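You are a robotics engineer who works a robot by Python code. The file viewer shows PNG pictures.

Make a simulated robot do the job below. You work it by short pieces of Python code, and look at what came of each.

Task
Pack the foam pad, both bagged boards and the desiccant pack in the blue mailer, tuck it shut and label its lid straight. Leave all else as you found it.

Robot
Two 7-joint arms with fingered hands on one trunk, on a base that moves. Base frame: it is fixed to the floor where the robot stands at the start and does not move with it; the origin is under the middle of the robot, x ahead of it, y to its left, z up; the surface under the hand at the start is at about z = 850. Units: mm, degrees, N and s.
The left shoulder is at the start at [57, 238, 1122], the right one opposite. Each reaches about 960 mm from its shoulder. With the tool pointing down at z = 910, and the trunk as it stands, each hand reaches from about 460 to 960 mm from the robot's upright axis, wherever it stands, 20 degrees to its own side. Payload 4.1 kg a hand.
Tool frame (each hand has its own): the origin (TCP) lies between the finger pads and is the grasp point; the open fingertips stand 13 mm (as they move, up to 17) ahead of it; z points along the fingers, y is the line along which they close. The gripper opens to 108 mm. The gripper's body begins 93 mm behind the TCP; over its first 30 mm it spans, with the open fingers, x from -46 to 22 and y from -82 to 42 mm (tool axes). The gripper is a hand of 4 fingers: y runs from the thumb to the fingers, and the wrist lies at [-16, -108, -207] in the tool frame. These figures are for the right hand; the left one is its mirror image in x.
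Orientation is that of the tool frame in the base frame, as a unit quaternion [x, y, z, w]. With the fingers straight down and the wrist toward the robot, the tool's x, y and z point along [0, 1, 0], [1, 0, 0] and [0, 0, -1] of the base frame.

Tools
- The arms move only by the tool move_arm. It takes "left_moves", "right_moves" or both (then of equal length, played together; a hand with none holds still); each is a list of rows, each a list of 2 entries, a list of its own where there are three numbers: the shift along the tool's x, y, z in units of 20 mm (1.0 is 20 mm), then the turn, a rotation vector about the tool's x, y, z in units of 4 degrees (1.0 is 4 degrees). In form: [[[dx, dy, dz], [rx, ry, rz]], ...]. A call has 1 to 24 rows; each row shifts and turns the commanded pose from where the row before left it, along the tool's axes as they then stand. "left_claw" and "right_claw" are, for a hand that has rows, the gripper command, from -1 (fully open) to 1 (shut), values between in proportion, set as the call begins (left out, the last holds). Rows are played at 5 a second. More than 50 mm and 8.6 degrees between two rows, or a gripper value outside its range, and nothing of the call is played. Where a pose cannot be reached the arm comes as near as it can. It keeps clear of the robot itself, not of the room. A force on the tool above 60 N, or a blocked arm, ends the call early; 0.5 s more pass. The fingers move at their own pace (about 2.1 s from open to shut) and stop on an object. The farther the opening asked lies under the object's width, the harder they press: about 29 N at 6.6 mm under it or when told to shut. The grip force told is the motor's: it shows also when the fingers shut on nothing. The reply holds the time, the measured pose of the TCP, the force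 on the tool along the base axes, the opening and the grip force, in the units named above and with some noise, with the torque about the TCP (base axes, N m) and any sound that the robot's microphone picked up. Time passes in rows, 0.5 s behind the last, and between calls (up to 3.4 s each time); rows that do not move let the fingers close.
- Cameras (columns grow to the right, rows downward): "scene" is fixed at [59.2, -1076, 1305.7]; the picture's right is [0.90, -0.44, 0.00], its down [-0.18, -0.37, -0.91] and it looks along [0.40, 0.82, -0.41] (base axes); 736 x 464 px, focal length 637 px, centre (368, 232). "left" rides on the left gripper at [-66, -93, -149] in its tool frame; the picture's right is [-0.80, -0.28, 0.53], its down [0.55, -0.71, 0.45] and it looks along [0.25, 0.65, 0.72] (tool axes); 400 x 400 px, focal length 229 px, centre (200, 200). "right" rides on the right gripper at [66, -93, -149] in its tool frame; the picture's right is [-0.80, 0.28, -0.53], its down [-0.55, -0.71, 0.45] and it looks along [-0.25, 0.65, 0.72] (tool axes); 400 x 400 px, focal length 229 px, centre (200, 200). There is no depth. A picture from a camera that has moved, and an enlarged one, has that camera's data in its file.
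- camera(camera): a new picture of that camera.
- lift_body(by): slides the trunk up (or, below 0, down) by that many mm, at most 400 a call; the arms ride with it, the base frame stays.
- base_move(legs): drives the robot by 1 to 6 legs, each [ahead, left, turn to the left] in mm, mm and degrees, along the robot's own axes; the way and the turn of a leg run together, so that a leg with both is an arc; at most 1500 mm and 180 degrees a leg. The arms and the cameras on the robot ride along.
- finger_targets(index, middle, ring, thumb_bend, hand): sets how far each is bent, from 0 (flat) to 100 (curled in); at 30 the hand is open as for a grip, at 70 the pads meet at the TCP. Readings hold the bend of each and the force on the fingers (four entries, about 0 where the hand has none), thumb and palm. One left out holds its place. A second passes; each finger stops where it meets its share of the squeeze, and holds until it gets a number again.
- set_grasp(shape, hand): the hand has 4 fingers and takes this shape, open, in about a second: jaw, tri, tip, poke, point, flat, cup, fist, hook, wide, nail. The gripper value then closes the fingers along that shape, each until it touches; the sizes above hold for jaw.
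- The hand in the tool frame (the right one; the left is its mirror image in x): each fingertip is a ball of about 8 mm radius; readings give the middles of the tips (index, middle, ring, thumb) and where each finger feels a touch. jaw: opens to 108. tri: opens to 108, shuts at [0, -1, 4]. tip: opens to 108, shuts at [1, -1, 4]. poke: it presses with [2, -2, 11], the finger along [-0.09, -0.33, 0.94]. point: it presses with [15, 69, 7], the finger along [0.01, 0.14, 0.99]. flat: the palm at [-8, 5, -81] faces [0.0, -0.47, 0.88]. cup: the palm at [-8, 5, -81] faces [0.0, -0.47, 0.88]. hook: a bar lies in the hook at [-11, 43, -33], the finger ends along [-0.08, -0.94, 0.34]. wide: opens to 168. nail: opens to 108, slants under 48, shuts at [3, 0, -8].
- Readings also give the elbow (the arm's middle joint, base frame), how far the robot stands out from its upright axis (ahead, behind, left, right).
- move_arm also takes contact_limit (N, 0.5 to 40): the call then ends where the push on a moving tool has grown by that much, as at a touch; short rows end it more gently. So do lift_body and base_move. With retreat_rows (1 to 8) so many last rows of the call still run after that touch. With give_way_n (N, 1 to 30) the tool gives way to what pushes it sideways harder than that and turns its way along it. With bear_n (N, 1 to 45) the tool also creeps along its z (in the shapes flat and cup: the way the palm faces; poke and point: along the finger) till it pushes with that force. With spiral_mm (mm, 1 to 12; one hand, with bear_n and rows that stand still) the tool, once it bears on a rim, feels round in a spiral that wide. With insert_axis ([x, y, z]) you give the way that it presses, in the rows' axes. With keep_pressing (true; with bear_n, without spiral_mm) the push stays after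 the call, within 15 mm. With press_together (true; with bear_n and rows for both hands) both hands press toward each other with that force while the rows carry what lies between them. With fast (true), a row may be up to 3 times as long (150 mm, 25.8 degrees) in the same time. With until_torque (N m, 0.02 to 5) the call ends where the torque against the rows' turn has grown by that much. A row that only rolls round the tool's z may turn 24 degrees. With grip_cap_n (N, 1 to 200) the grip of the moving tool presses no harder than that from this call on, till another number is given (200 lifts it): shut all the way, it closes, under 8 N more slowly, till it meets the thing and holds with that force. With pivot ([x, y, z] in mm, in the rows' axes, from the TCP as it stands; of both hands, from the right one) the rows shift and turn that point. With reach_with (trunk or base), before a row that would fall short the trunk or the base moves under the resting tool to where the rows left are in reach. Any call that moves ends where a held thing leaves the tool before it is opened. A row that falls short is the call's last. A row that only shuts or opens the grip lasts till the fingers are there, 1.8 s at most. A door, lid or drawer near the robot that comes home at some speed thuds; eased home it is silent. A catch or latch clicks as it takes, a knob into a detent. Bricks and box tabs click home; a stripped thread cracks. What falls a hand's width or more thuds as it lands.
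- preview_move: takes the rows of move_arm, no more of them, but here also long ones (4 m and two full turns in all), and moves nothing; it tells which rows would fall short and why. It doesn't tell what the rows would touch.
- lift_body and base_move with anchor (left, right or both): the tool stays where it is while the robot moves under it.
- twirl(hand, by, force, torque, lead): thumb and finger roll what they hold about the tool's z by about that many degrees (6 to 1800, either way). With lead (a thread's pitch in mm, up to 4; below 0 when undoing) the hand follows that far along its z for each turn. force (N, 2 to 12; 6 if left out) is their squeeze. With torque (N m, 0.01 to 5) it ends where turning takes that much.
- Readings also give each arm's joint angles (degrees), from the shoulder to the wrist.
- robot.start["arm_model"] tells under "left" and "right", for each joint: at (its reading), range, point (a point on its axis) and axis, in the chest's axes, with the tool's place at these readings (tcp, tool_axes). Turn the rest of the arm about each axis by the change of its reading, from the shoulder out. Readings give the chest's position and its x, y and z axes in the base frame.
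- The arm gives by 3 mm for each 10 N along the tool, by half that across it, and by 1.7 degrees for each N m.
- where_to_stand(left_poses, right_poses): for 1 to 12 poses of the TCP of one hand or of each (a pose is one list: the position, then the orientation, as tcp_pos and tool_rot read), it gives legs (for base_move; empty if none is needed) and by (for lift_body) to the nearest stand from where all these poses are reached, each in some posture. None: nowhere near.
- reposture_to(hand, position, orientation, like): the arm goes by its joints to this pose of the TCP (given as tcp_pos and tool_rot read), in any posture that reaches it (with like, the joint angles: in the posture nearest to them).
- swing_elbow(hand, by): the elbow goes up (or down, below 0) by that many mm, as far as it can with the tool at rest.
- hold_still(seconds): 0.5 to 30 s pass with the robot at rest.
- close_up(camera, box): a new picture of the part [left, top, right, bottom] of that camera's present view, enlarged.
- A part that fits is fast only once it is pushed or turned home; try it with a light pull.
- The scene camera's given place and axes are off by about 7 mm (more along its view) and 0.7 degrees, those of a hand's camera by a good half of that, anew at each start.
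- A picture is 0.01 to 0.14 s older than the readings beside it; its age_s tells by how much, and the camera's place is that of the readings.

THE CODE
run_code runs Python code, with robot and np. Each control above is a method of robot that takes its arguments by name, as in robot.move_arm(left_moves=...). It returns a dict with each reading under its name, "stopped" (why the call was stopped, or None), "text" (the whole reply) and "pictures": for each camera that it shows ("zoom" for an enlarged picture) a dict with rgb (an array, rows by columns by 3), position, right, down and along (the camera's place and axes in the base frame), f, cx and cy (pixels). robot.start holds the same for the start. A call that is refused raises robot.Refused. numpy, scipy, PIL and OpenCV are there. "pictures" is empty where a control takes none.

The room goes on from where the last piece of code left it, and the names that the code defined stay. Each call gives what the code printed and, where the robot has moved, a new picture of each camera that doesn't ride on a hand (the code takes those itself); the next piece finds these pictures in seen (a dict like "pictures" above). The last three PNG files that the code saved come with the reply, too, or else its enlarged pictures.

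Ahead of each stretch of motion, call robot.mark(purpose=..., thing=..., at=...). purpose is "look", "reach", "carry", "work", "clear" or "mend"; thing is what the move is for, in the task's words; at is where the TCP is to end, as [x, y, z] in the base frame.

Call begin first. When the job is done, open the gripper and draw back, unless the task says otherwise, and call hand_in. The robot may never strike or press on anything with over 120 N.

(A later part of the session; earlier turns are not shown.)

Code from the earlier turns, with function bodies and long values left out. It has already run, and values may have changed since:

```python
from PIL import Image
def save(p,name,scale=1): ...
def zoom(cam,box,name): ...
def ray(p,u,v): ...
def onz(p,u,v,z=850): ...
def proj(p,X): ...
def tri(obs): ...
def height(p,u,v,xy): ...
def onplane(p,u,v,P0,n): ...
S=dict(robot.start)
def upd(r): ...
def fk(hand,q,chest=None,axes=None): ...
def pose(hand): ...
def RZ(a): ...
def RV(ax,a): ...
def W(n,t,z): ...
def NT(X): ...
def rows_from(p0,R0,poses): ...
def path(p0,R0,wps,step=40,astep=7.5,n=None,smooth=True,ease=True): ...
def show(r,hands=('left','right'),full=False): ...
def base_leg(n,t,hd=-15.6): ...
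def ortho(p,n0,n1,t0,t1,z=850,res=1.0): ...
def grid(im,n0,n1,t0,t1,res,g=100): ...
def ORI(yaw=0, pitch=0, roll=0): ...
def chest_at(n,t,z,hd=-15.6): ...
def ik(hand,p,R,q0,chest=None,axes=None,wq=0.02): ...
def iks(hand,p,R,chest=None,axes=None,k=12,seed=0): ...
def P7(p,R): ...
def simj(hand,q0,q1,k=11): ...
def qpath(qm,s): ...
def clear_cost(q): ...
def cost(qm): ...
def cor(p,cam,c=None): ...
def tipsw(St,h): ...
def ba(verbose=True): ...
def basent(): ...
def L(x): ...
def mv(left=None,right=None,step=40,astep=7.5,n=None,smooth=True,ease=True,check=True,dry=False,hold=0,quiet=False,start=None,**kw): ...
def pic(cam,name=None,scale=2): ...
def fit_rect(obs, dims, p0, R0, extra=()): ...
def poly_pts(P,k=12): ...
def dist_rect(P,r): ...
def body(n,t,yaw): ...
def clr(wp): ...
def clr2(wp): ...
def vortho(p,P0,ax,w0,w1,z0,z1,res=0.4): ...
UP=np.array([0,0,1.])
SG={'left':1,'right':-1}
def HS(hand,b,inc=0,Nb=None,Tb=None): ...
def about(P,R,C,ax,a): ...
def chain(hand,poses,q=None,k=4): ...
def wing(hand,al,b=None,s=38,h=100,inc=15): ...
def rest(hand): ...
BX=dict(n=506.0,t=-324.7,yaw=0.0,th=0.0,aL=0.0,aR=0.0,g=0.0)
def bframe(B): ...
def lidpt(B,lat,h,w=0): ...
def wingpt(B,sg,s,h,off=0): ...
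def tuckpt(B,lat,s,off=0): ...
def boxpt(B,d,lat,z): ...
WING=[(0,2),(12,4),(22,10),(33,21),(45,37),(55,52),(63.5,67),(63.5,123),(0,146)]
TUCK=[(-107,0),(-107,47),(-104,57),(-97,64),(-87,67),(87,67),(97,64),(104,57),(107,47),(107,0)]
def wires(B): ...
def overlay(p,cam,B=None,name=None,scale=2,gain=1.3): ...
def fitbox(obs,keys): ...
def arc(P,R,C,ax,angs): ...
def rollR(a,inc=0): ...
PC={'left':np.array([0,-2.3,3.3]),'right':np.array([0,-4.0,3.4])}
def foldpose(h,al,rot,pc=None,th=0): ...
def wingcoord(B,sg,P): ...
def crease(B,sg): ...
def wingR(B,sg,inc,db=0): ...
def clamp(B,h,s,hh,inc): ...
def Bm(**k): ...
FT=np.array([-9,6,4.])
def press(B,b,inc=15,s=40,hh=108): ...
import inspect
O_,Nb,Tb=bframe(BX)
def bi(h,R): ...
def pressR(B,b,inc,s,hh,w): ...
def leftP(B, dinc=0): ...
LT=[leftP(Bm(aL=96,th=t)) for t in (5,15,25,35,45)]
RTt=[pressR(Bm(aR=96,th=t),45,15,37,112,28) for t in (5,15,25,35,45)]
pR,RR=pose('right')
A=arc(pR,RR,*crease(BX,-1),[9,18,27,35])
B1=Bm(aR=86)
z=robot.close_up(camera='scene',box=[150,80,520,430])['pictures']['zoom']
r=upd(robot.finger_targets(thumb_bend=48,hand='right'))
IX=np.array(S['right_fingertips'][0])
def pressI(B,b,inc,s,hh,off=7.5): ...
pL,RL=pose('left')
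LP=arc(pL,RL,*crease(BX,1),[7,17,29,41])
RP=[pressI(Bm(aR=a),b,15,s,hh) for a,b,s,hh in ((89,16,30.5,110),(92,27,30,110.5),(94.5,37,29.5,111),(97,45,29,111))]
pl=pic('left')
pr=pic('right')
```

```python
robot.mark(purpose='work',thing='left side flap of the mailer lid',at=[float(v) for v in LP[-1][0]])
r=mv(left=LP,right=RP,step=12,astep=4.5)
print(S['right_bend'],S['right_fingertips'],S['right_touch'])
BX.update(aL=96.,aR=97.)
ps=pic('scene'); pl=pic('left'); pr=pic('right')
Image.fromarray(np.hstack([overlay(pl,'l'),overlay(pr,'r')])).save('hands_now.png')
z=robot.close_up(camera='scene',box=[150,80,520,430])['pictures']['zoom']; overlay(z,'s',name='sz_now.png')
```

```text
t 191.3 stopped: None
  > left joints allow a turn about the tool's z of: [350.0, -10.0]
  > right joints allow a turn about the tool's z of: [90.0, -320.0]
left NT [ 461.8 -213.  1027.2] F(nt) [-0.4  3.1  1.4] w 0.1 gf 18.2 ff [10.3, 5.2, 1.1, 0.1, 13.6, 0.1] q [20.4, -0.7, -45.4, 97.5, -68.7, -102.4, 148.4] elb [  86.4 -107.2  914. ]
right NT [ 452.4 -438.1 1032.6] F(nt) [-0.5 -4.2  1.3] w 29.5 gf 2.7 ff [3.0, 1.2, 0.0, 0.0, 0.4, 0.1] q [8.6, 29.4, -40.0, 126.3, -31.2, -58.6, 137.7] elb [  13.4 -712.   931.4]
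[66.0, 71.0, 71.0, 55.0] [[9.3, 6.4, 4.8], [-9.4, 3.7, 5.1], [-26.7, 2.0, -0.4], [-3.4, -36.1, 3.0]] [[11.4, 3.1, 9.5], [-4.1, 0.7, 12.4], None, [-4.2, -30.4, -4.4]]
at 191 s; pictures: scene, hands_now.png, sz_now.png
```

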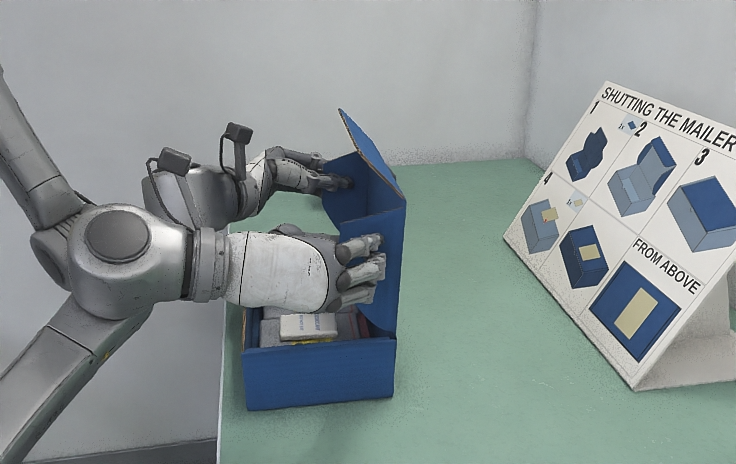

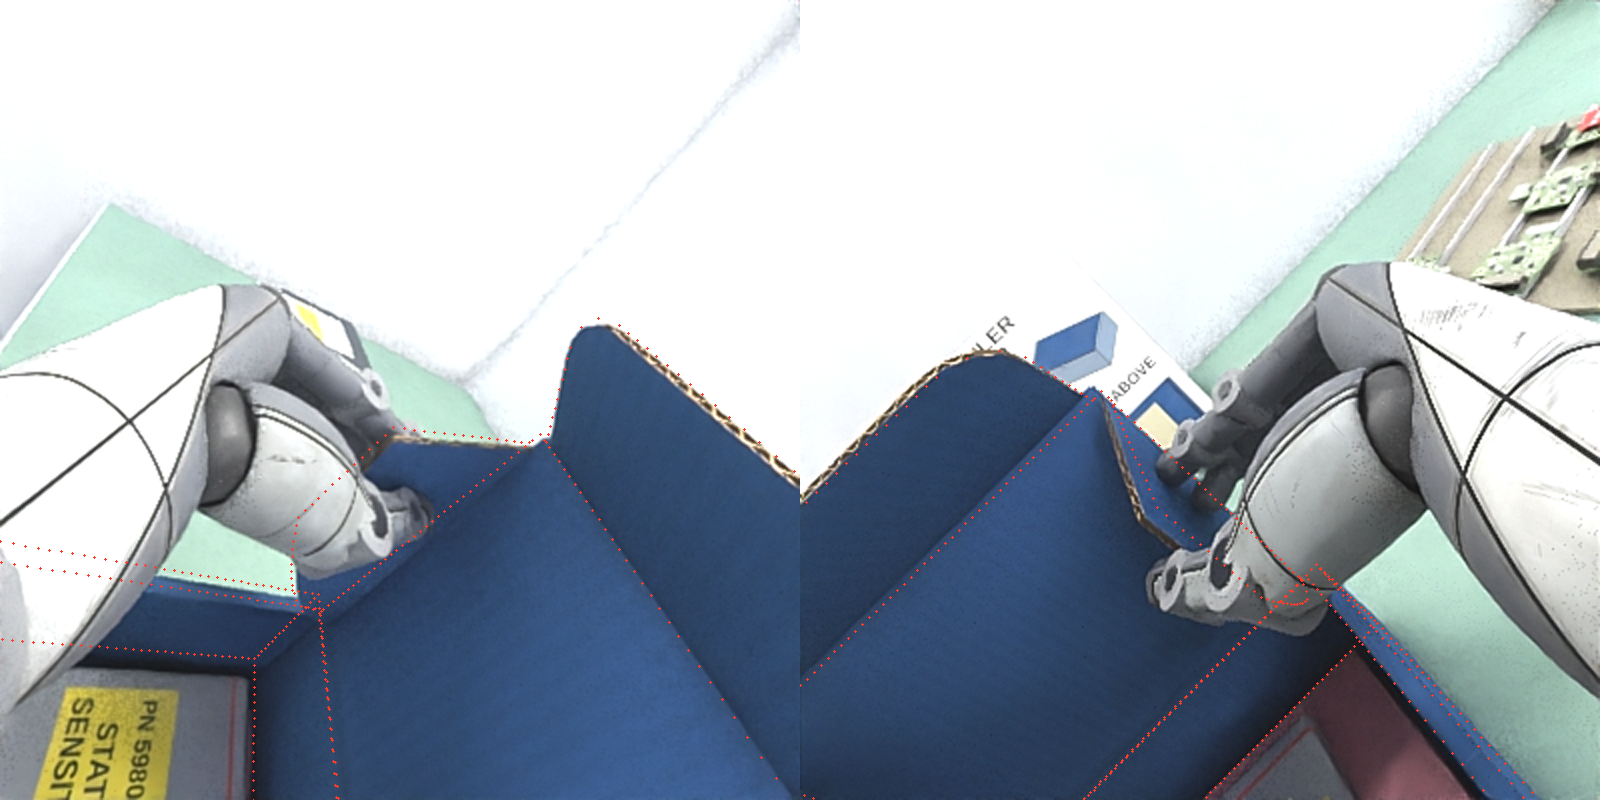

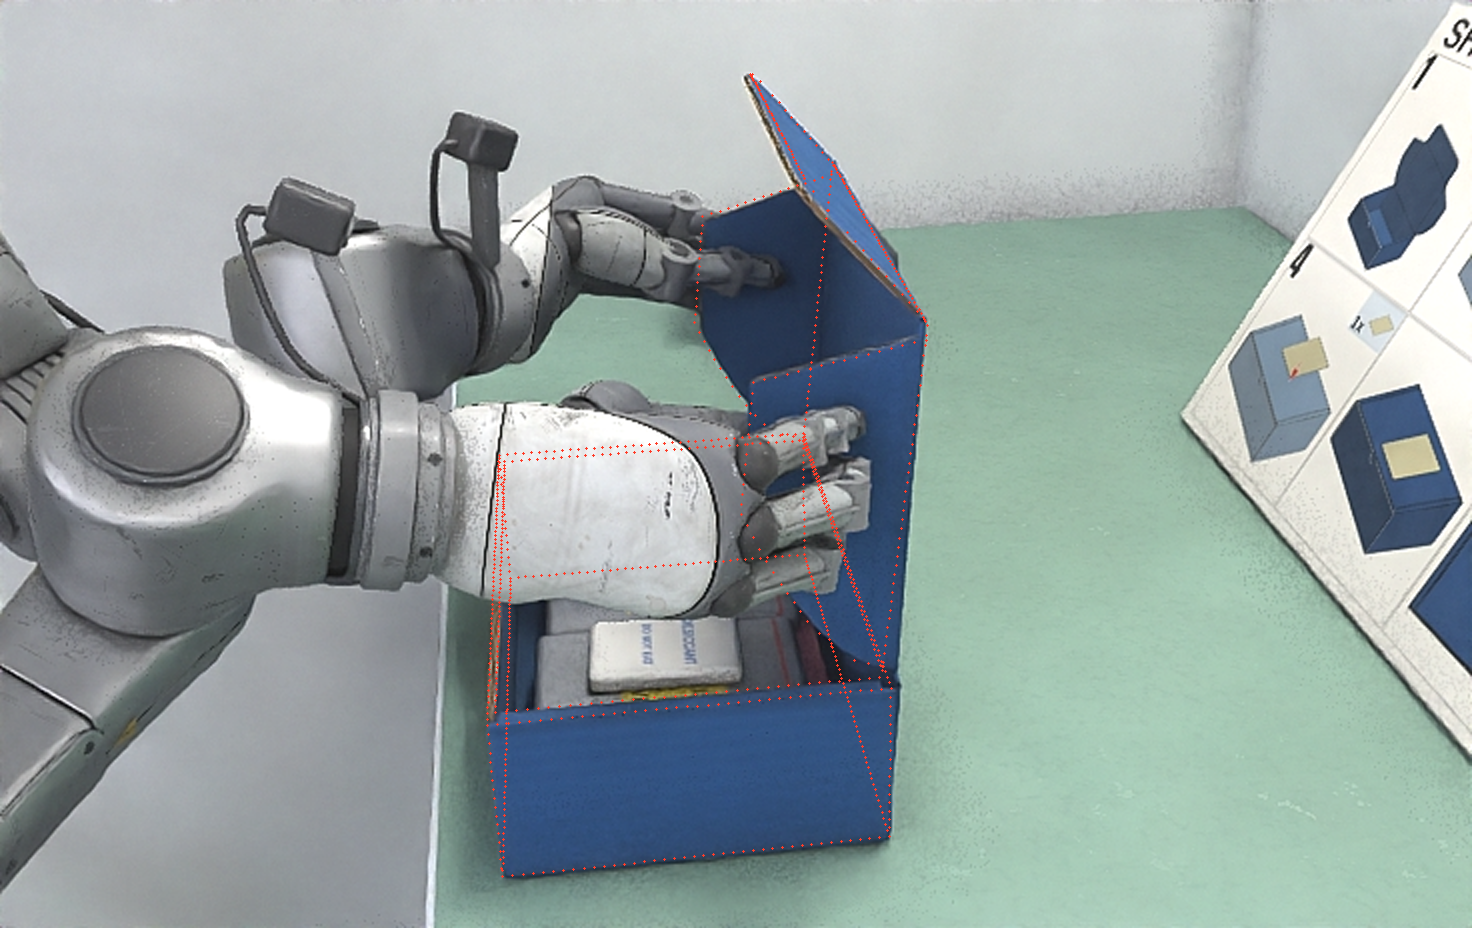

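```python
zl=zoom('left',[100,150,330,380],'zl.png'); zr=zoom('right',[90,150,320,380],'zr.png')
print(zl['rgb'].shape,z['rgb'].shape)
a=overlay(zl,'l',gain=1.8); b=overlay(zr,'r',gain=1.8)
Image.fromarray(np.hstack([a,b])).save('hands_now.png')
import os; os.remove('zl.png'); os.remove('zr.png')
```

```text
(400, 400, 3) (464, 736, 3)
at 191 s; pictures: hands_now.png
```

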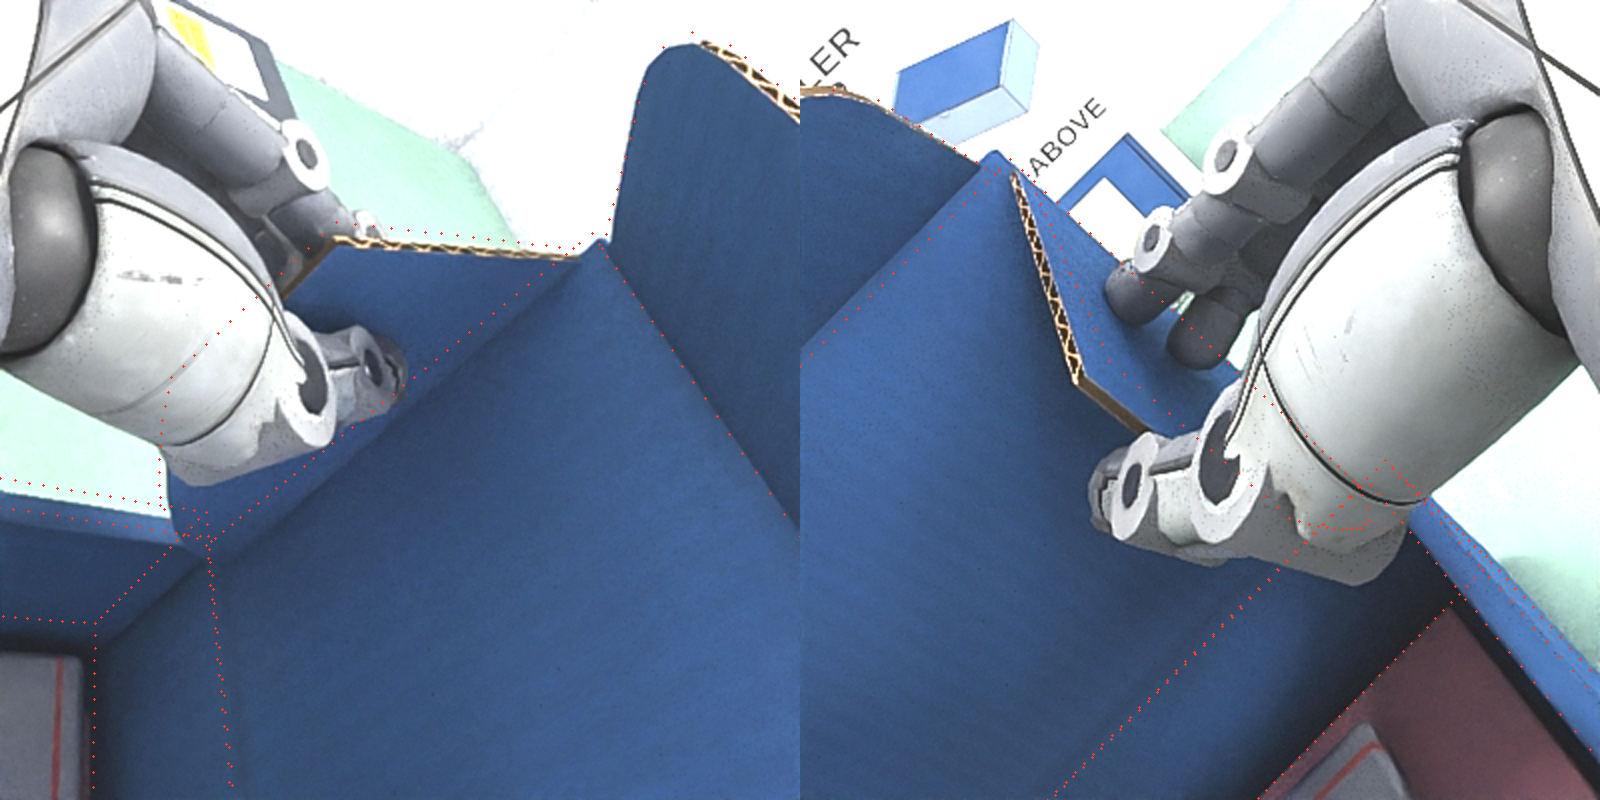

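```python
print(WING,TUCK)
wt=max(WING,key=lambda x:x[0]+x[1]*0.9); print(wt)
cand=[w for w in WING if w[1]>125]; print(cand)
```

```text
[(0, 2), (12, 4), (22, 10), (33, 21), (45, 37), (55, 52), (63.5, 67), (63.5, 123), (0, 146)] [(-107, 0), (-107, 47), (-104, 57), (-97, 64), (-87, 67), (87, 67), (97, 64), (104, 57), (107, 47), (107, 0)]
(63.5, 123)
[(0, 146)]
at 191 s; pictures: none, as the robot has not moved
```

```python
obs=[(zl,'l',336/2,238/2,lambda B:wingpt(B,1,63.5,123)),
     (zl,'l',580/2,258/2,lambda B:wingpt(B,1,0,146)),
     (zl,'l',600/2,240/2,lambda B:lidpt(B,112.5,152)),
     (zr,'r',(1077-800)/2,380/2,lambda B:wingpt(B,-1,63.5,123)),
     (zr,'r',(1013-800)/2,173/2,lambda B:wingpt(B,-1,0,146)),
     (zr,'r',(995-800)/2,150/2,lambda B:lidpt(B,-112.5,152)),
     (z,'s',505/2,878/2,lambda B:boxpt(B,159.5,-124,851)),
     (z,'s',889/2,839/2,lambda B:boxpt(B,-1.5,-124,851)),
     (z,'s',488/2,725/2,lambda B:boxpt(B,159.5,-124,925)),
     (z,'s',899/2,686/2,lambda B:boxpt(B,-1.5,-124,925)),
     (z,'s',751/2,380/2,lambda B:wingpt(B,-1,63.5,123)),
     (z,'s',922/2,318/2,lambda B:lidpt(B,-112.5,152)),
     (z,'s',702/2,218/2,lambda B:wingpt(B,1,63.5,123)),
     (z,'s',746/2,76/2,lambda B:tuckpt(B,92,66)),]
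fitbox(obs,['n','t','yaw','th','aL','aR','g'])
pL,RL=pose('left'); pR,RR=pose('right')
print('pinch L',wingcoord(BX,1,pL+RL.apply(PC['left'])).round(1))
for h in('left','right'): print(h,[wingcoord(BX,SG[h],t_).round(1) for t_ in tipsw(S,h)])
a=overlay(zl,'l',gain=1.8); b=overlay(zr,'r',gain=1.8)
Image.fromarray(np.hstack([a,b])).save('hands_now.png')
```

```text
{'n': 483.0, 't': -323.3, 'yaw': -2.2, 'th': -5.2, 'aL': 97.2, 'aR': 103.8, 'g': 46.8} [ 0.5 -0.9 -0.8 -1.4 -1.  -0.7  2.3  1.3  5.1 -0.2  5.2  1.5 -0.2 -0.4
  1.1 -0.3  0.5  0.3 -2.2  1.6  0.3 -0.6  1.   3.1  1.2  0.8  0.6  0.6]
pinch L [31.4 97.7 -1. ]
left [array([ 28.2, 107.8,   5.8]), array([33. , 87.9,  6.2]), array([42.3, 71.2,  7.6]), array([31.9, 99.1, -7.5])]
right [array([ 25.4, 112.3,   9.2]), array([28.5, 93.8, 11.4]), array([33.6, 77.9, 18.6]), array([63.3, 97.6, -8.5])]
at 191 s; pictures: hands_now.png
```

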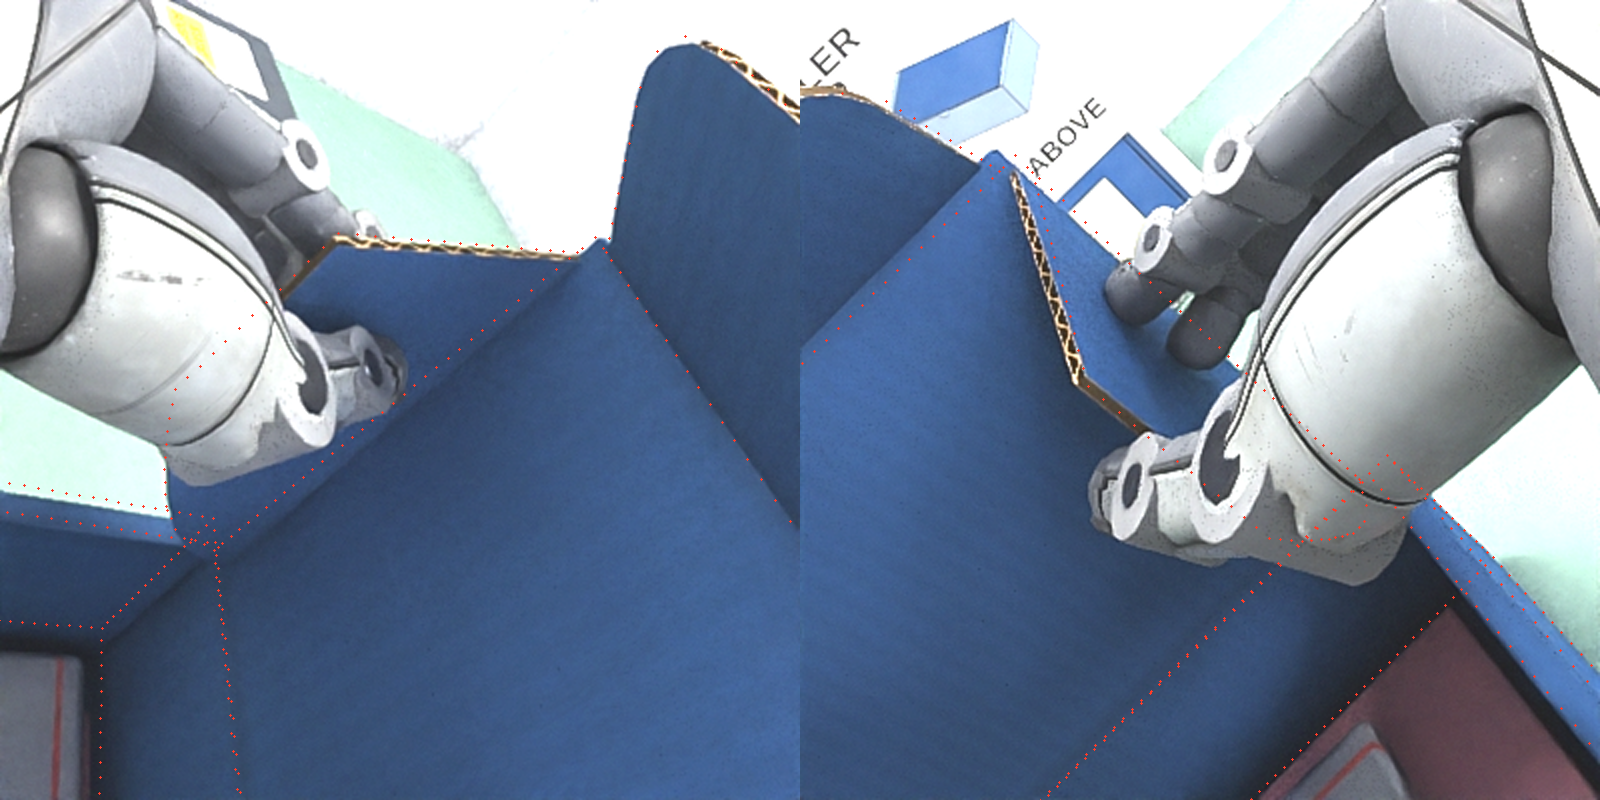

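```python
O_,Nb,Tb=bframe(BX); th0=BX['th']
pL,RL=pose('left'); pR,RR=pose('right')
cL=pL+RL.apply(PC['left']); IX=np.array(S['right_fingertips'][0]); cR=pR+RR.apply(IX)
def tiltP(c,R,loc,dth,drot,shift=np.zeros(3)):
    c2=O_+RV(-Tb,dth).apply(c-O_)+shift; R2=RV(-Tb,drot)*R
    return c2-R2.apply(loc),R2
ds=[6,13,19,25]
LP=[tiltP(cL,RL,PC['left'],d,d*0.08,-UP*0.7) for d in ds]
RP=[tiltP(cR,RR,IX,d,0,-Tb*min(d/13,1)*2.0) for d in ds]
robot.mark(purpose='work',thing='lid of the blue mailer',at=[float(v) for v in LP[-1][0]])
r=mv(left=LP,right=RP,step=7,astep=4)
print(S['right_touch'],S['left_touch'])
BX.update(th=th0+25,aR=100.)
ps=pic('scene'); pl=pic('left'); pr=pic('right')
Image.fromarray(np.hstack([overlay(pl,'l',gain=1.6),overlay(pr,'r',gain=1.6)])).save('hands_now.png')
z=robot.close_up(camera='scene',box=[130,100,500,440])['pictures']['zoom']; overlay(z,'s',name='sz_now.png')
```

```text
t 192.1 stopped: stopped in row 2 (right hand): the held thing left the tool; the commanded pose is now the measured one
  > left joints allow a turn about the tool's z of: [350.0, -10.0]
  > right joints allow a turn about the tool's z of: [90.0, -320.0]
  > stopped in row 2 (right hand): the held thing left the tool; the commanded pose is now the measured one
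left NT [ 462.6 -212.1 1027.4] F(nt) [-0.5  2.1  0.1] w 0.0 gf 18.4 ff [8.9, 5.3, 1.5, 0.1, 13.1, 0.0] q [20.4, -0.7, -45.4, 97.6, -68.8, -102.5, 148.2] elb [  86.4 -107.2  914. ]
right NT [ 452.2 -438.5 1032.1] F(nt) [-0.4 -3.8 -1.1] w 29.6 gf 0.9 ff [2.1, 0.5, 0.0, 0.0, 0.0, 0.0] q [8.5, 29.4, -39.9, 126.3, -31.1, -58.4, 137.6] elb [  11.4 -716.6  929.5]
[[11.3, 2.5, 10.3], [-4.2, 0.2, 12.9], None, None] [[-9.8, 0.4, 4.1], [9.1, -0.3, 3.9], [27.3, -0.6, -2.3], [-1.2, -3.8, 2.9]]
at 192 s; pictures: scene, hands_now.png, sz_now.png
```

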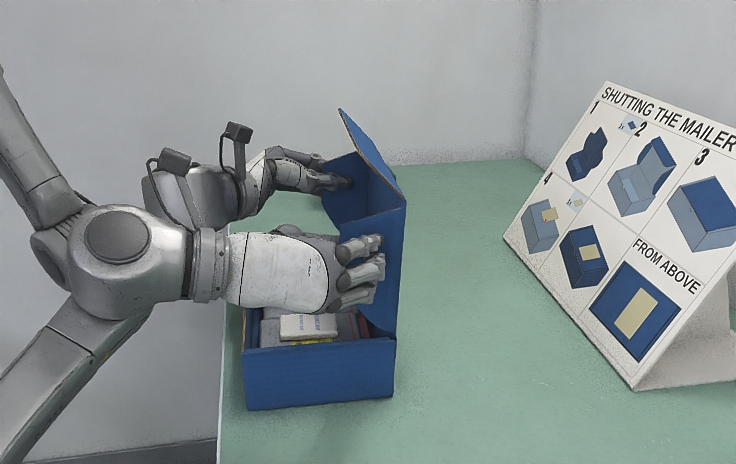

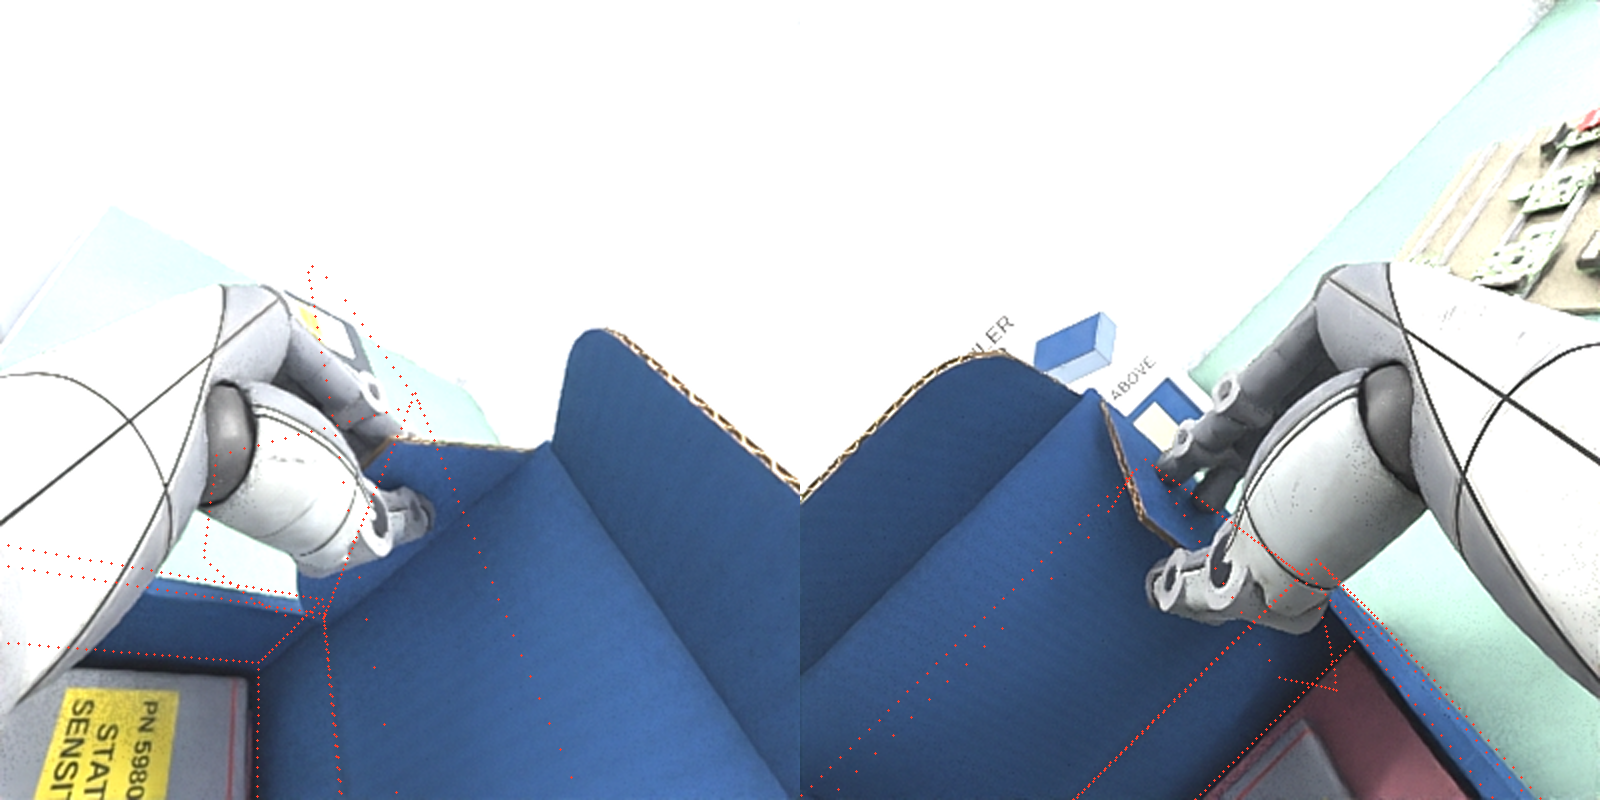

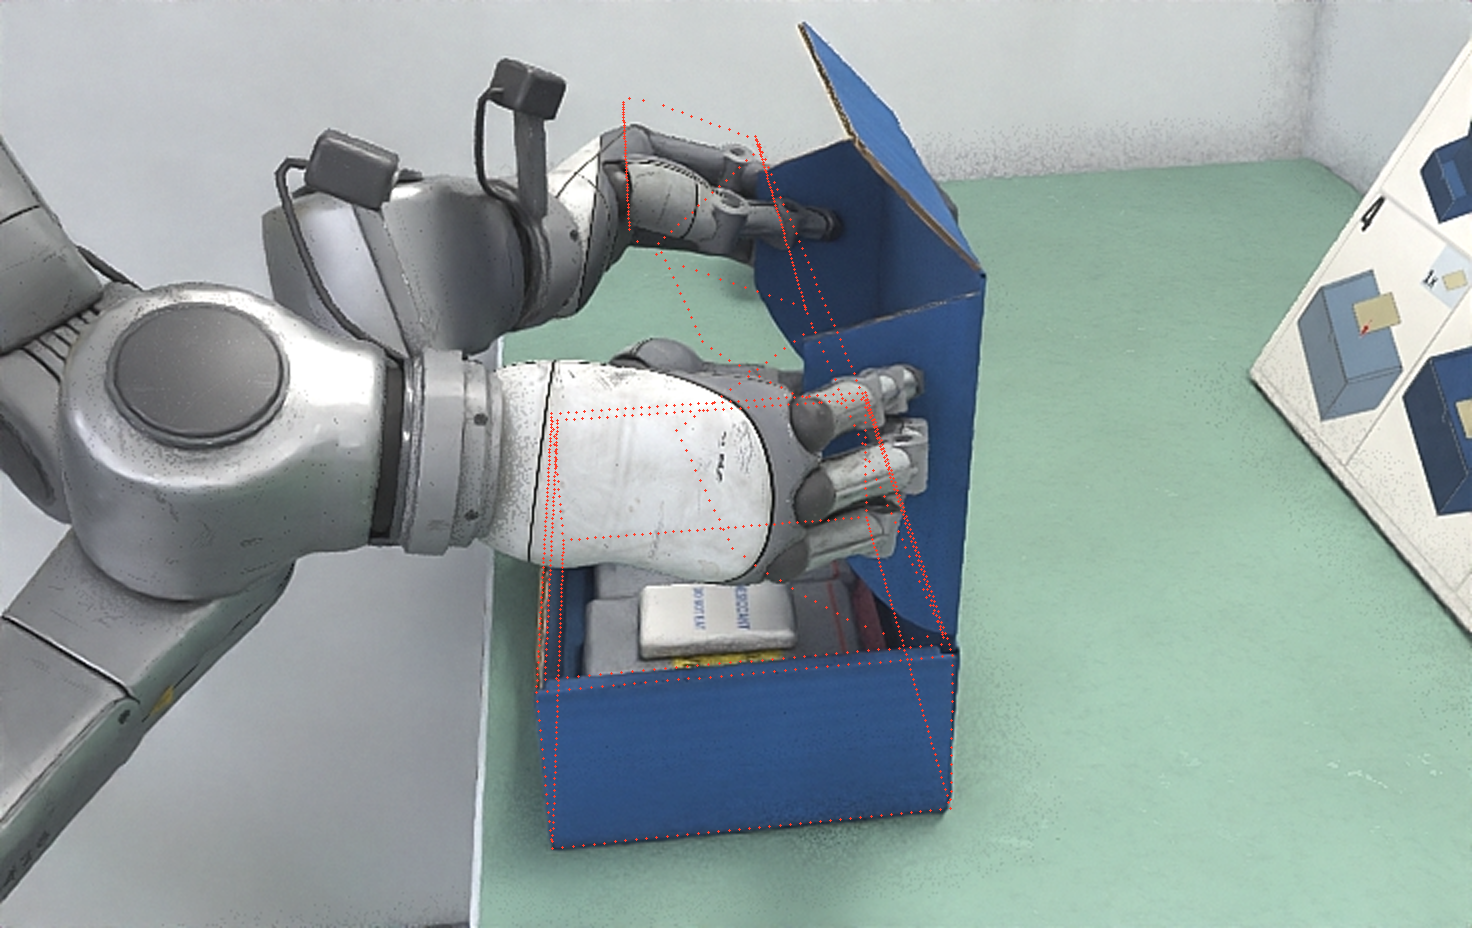

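```python
BX.update(th=th0)
pL,RL=pose('left'); pR,RR=pose('right')
cL=pL+RL.apply(PC['left']); IX=np.array(S['right_fingertips'][0]); cR=pR+RR.apply(IX)
LP=[tiltP(cL,RL,PC['left'],d,d*0.08,-UP*1.2) for d in ds]
RP=[tiltP(cR,RR,IX,d,0,-Tb*min(d/13,1)*1.0-UP*0.7) for d in ds]
robot.mark(purpose='work',thing='lid of the blue mailer',at=[float(v) for v in LP[-1][0]])
r=mv(left=LP,right=RP,step=7,astep=4)
print(S['right_touch'],S['left_touch'])
BX.update(th=th0+25,aR=100.)
ps=pic('scene'); pl=pic('left'); pr=pic('right')
Image.fromarray(np.hstack([overlay(pl,'l',gain=1.6),overlay(pr,'r',gain=1.6)])).save('hands_now.png')
z=robot.close_up(camera='scene',box=[130,100,500,440])['pictures']['zoom']; overlay(z,'s',name='sz_now.png')
```

```text
t 194.3 stopped: None
  > left joints allow a turn about the tool's z of: [360.0, -20.0]
  > right joints allow a turn about the tool's z of: [90.0, -310.0]
left NT [ 421.3 -210.3 1011.1] F(nt) [0.7 2.5 3.8] w 0.0 gf 17.9 ff [10.4, 4.8, 0.9, 0.0, 13.8, 0.0] q [14.8, 0.6, -49.2, 100.4, -73.0, -102.7, 151.8] elb [ 51.2 -93.3 901.8]
right NT [ 406.2 -438.7 1013.5] F(nt) [-0.9 -3.2  0.7] w 29.3 gf 1.4 ff [3.0, 0.1, 0.1, 0.1, 0.1, 0.0] q [1.2, 29.0, -41.5, 129.5, -37.5, -56.5, 138.4] elb [ -38.8 -714.4  921.1]
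[[12.4, 2.8, 10.9], None, None, None] [[-8.8, -0.1, 3.6], [9.3, -0.7, 3.7], [27.6, -0.6, -2.4], [-0.7, -3.0, 3.2]]
at 194 s; pictures: scene, hands_now.png, sz_now.png
```

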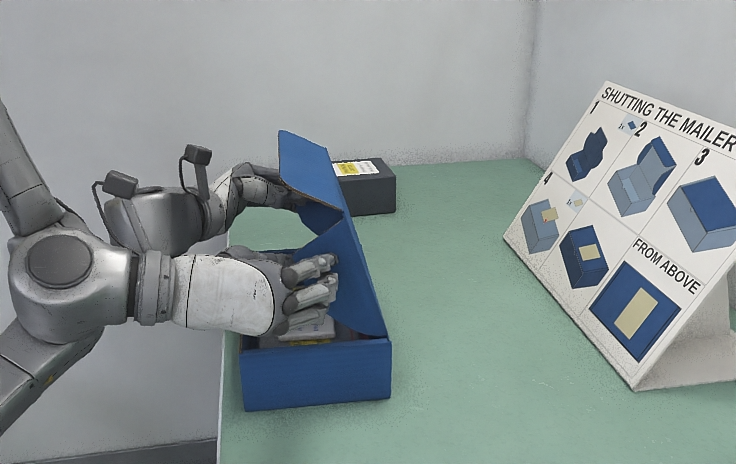

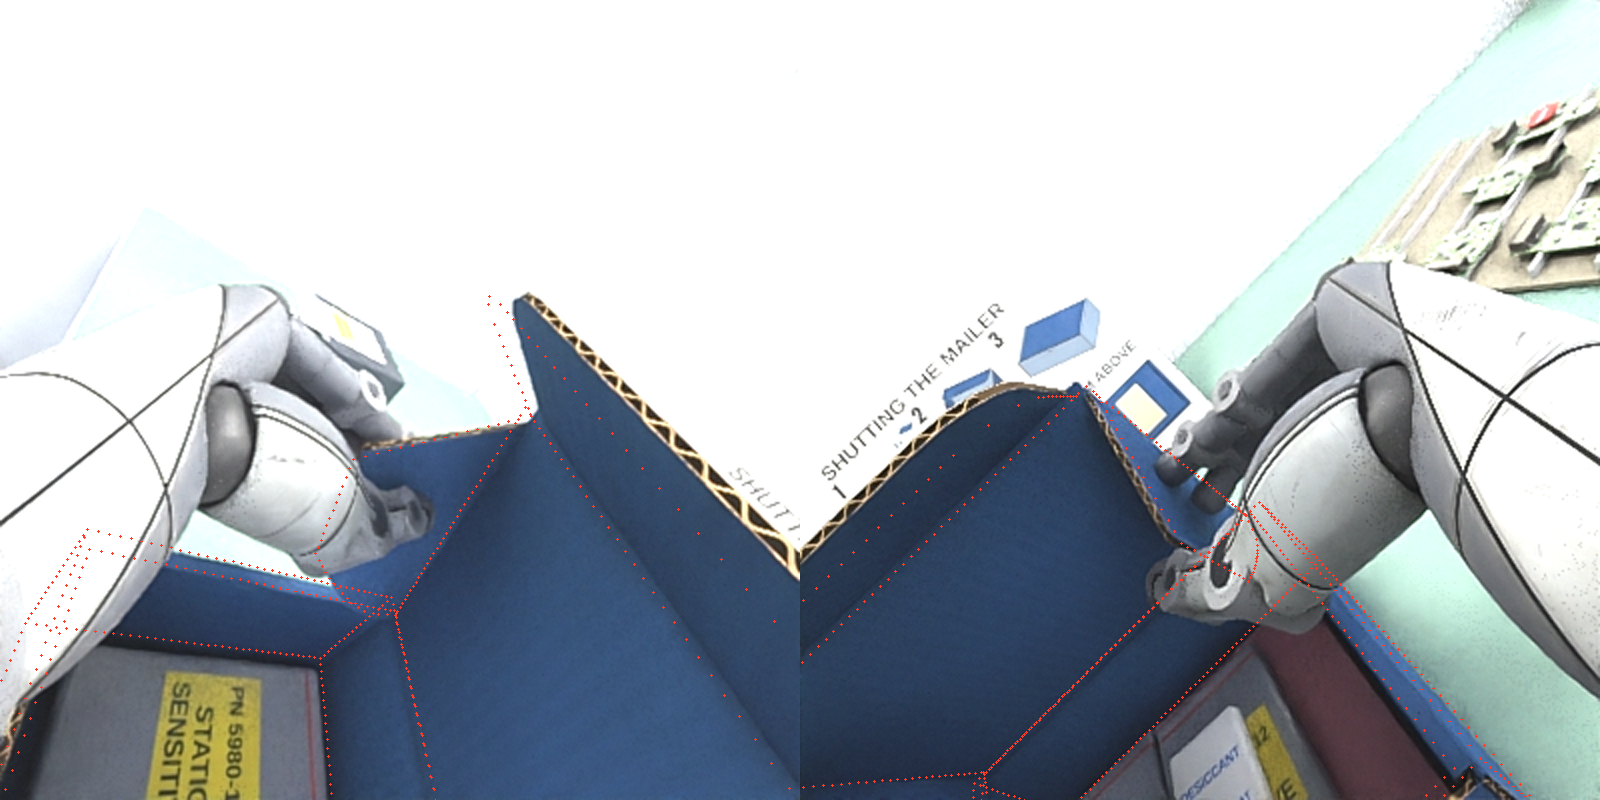

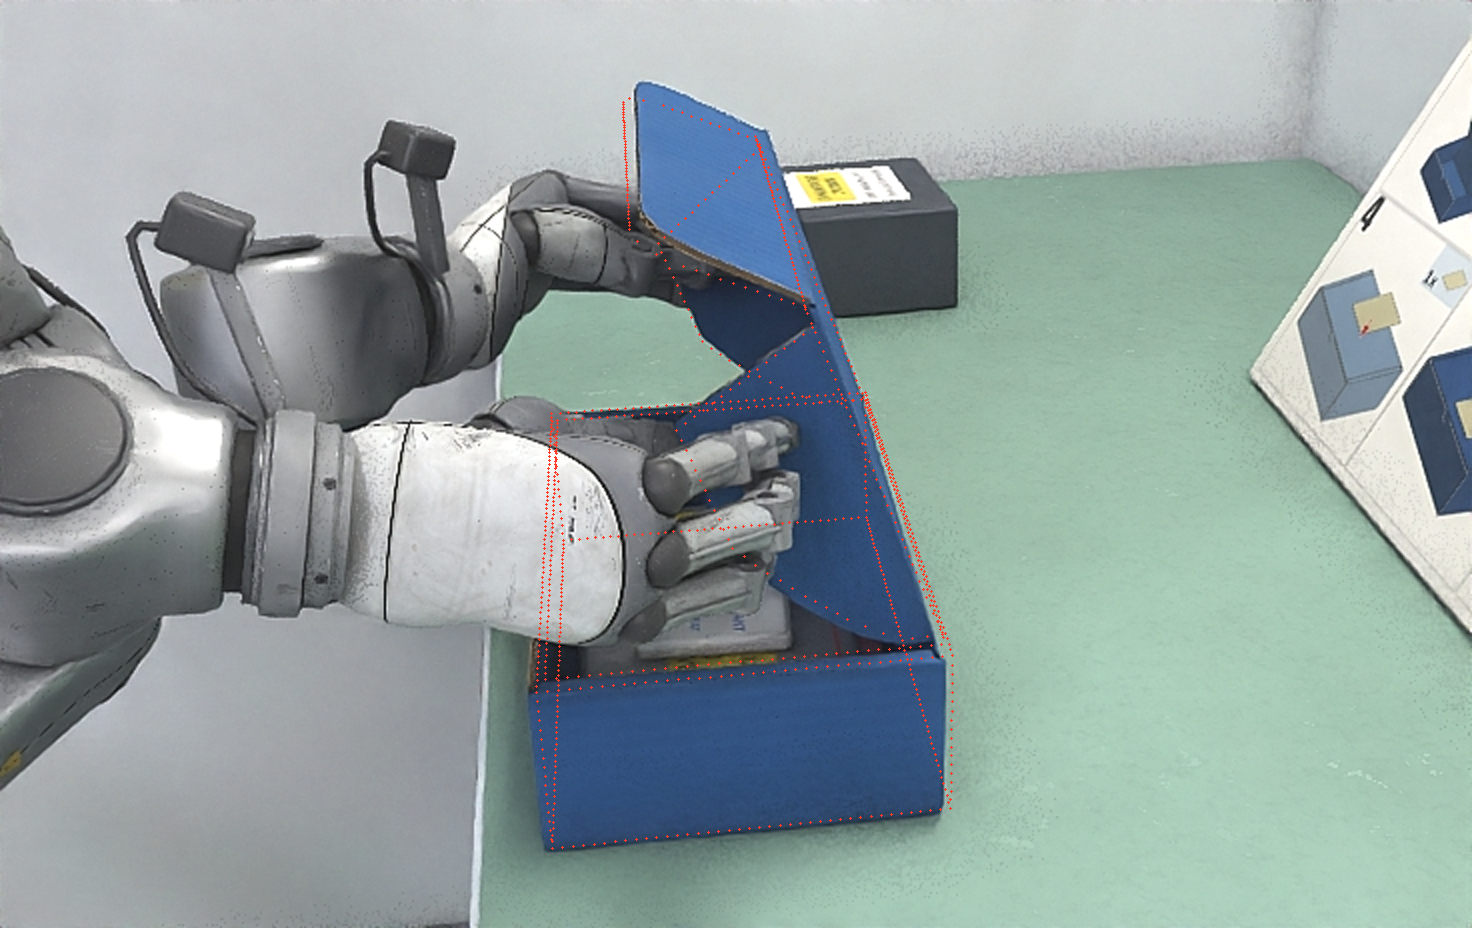

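```python
BX.update(n=BX['n']-2.5,th=18.0,g=44.)
O_,Nb,Tb=bframe(BX)
pL,RL=pose('left'); pR,RR=pose('right')
cL=pL+RL.apply(PC['left']); IX=np.array(S['right_fingertips'][0]); cR=pR+RR.apply(IX)
print(wingcoord(BX,1,cL),wingcoord(BX,-1,cR))
ds=[7,14,21,28]
LP=[tiltP(cL,RL,PC['left'],d,d*0.07,Nb*d*0.05) for d in ds]
RP=[tiltP(cR,RR,IX,d,0) for d in ds]
for h,P_ in(('left',LP),('right',RP)):
    print(h,NT(P_[-1][0]+P_[-1][1].apply(S[h+'_fingertips'][2])))
robot.mark(purpose='work',thing='lid of the blue mailer',at=[float(v) for v in LP[-1][0]])
r=mv(left=LP,right=RP,step=7,astep=4)
print(S['right_touch'],S['left_touch'])
BX.update(th=46.)
ps=pic('scene'); pl=pic('left'); pr=pic('right')
Image.fromarray(np.hstack([overlay(pl,'l',gain=1.6),overlay(pr,'r',gain=1.6)])).save('hands_now.png')
z=robot.close_up(camera='scene',box=[130,140,470,440])['pictures']['zoom']; overlay(z,'s',name='sz_now.png')
```

```text
[31.3 98.6  0.3] [ 26.8 110.4   8.7]
left [ 381.5 -203.4  945.8]
right [ 364.1 -443.7  948.1]
t 196.7 stopped: None
  > left joints allow a turn about the tool's z of: [360.0, -20.0]
  > right joints allow a turn about the tool's z of: [100.0, -300.0]
left NT [ 388.3 -208.6  971.4] F(nt) [-1.9  3.1  5.2] w 0.0 gf 18.1 ff [10.7, 5.2, 0.9, 0.0, 13.9, 0.0] q [9.4, 3.0, -53.3, 99.1, -75.8, -102.3, 160.0] elb [ 14.1 -72.2 891.8]
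right NT [ 364.8 -434.   975.4] F(nt) [-1.2 -2.6  0.3] w 29.2 gf 1.4 ff [2.7, 0.0, 0.0, 0.0, 0.0, 0.0] q [-7.0, 28.3, -42.8, 127.2, -47.0, -49.8, 143.7] elb [ -94.2 -708.5  918.9]
[[12.6, 2.9, 10.3], None, None, None] [[-9.1, -0.5, 4.0], [8.8, -1.3, 3.0], [26.6, -0.7, -2.0], [-1.3, -3.5, 3.0]]
at 197 s; pictures: scene, hands_now.png, sz_now.png
```

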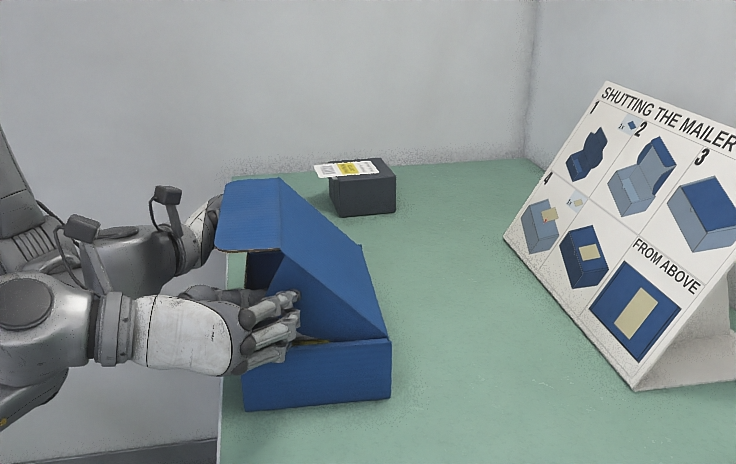

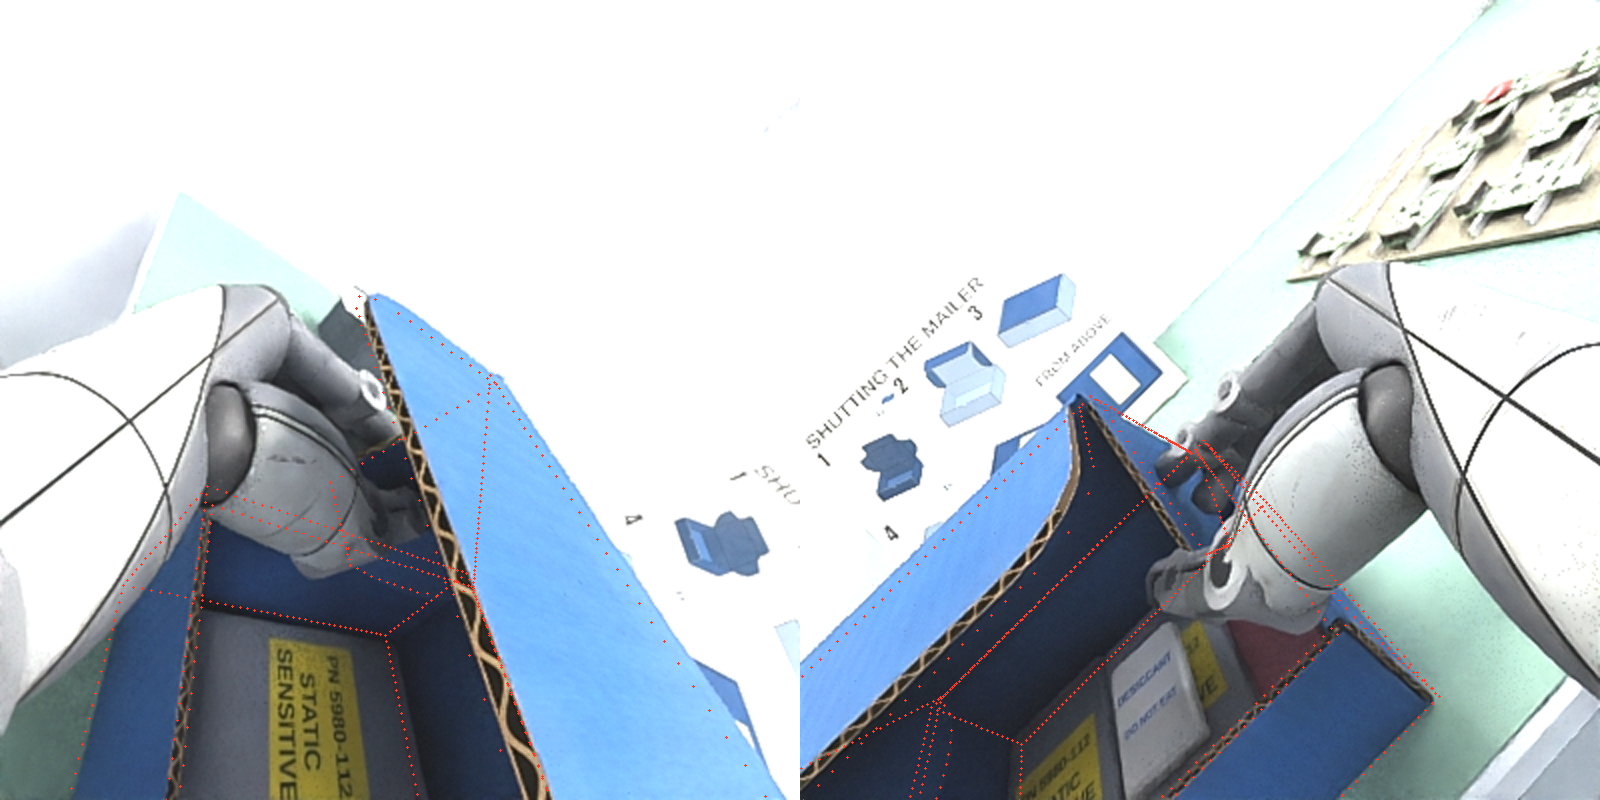

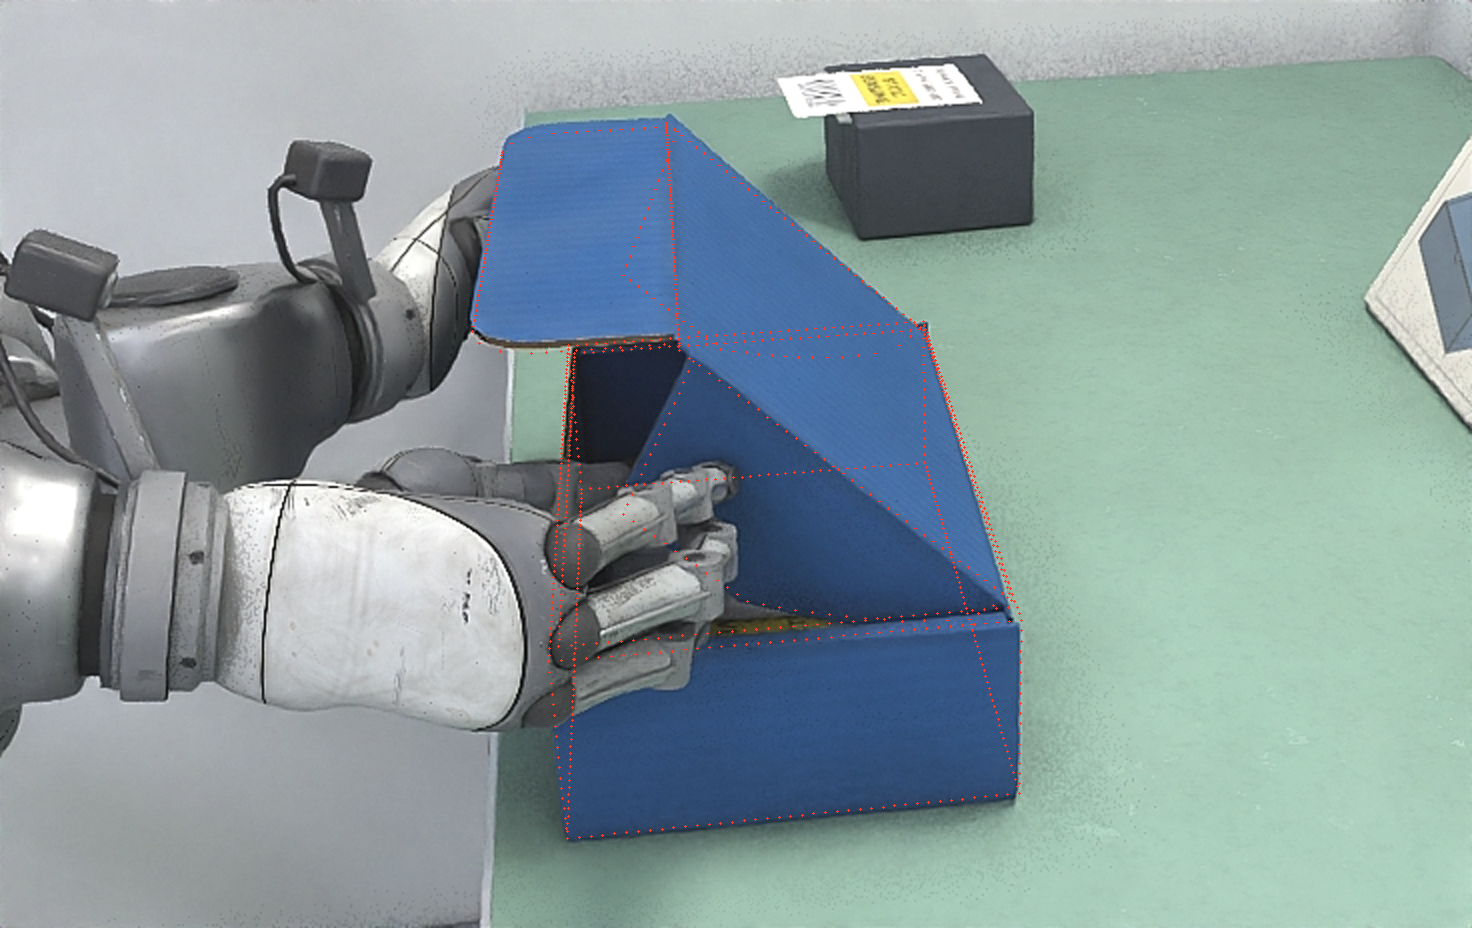

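```python
O_,Nb,Tb=bframe(BX)
pL,RL=pose('left'); pR,RR=pose('right')
cL=pL+RL.apply(PC['left']); IX=np.array(S['right_fingertips'][0]); cR=pR+RR.apply(IX)
LP=[tiltP(cL,RL,PC['left'],3.5,0)]*2
RP=[tiltP(cR,RR,IX,2,0),tiltP(cR,RR,IX,2,0,-Tb*14+UP*2)]
rl=rows_from(pL,RL,[tiltP(cL,RL,PC['left'],d,0) for d in(1.2,2.5,3.5,3.5,3.5,3.5)])
rr=rows_from(pR,RR,[tiltP(cR,RR,IX,d,0,-Tb*o+UP*o*0.15) for d,o in((1,0),(2,0),(2.5,1),(2.5,5),(2.5,10),(2.5,15))])
robot.mark(purpose='work',thing='lid of the blue mailer',at=[float(v) for v in LP[-1][0]])
r=upd(robot.move_arm(left_moves=rl,right_moves=rr)); show(r)
BX.update(th=49.,aR=89.)
ps=pic('scene'); pl=pic('left'); pr=pic('right')
Image.fromarray(np.hstack([overlay(pl,'l',gain=1.6),overlay(pr,'r',gain=1.6)])).save('hands_now.png')
z=robot.close_up(camera='scene',box=[160,160,440,430])['pictures']['zoom']; overlay(z,'s',name='sz_now.png')
```

```text
t 198.3 stopped: None
  > left joints allow a turn about the tool's z of: [360.0, -20.0]
  > right joints allow a turn about the tool's z of: [100.0, -300.0]
left NT [ 386.1 -207.7  965.9] F(nt) [-1.2  1.1  5.3] w 0.0 gf 18.0 ff [9.7, 5.2, 1.2, 0.0, 14.5, 0.1] q [8.8, 3.2, -53.5, 98.8, -75.9, -102.1, 160.8] elb [  8.7 -75.9 891. ]
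right NT [ 364.9 -449.9  972.1] F(nt) [ 1.  -0.1 -0.6] w 28.5 gf 0.1 ff [0.1, 0.1, 0.0, 0.0, 0.0, 0.0] q [-8.1, 30.5, -41.5, 127.5, -46.7, -48.2, 145.2] elb [ -97.7 -722.3  931. ]
at 198 s; pictures: scene, hands_now.png, sz_now.png
```

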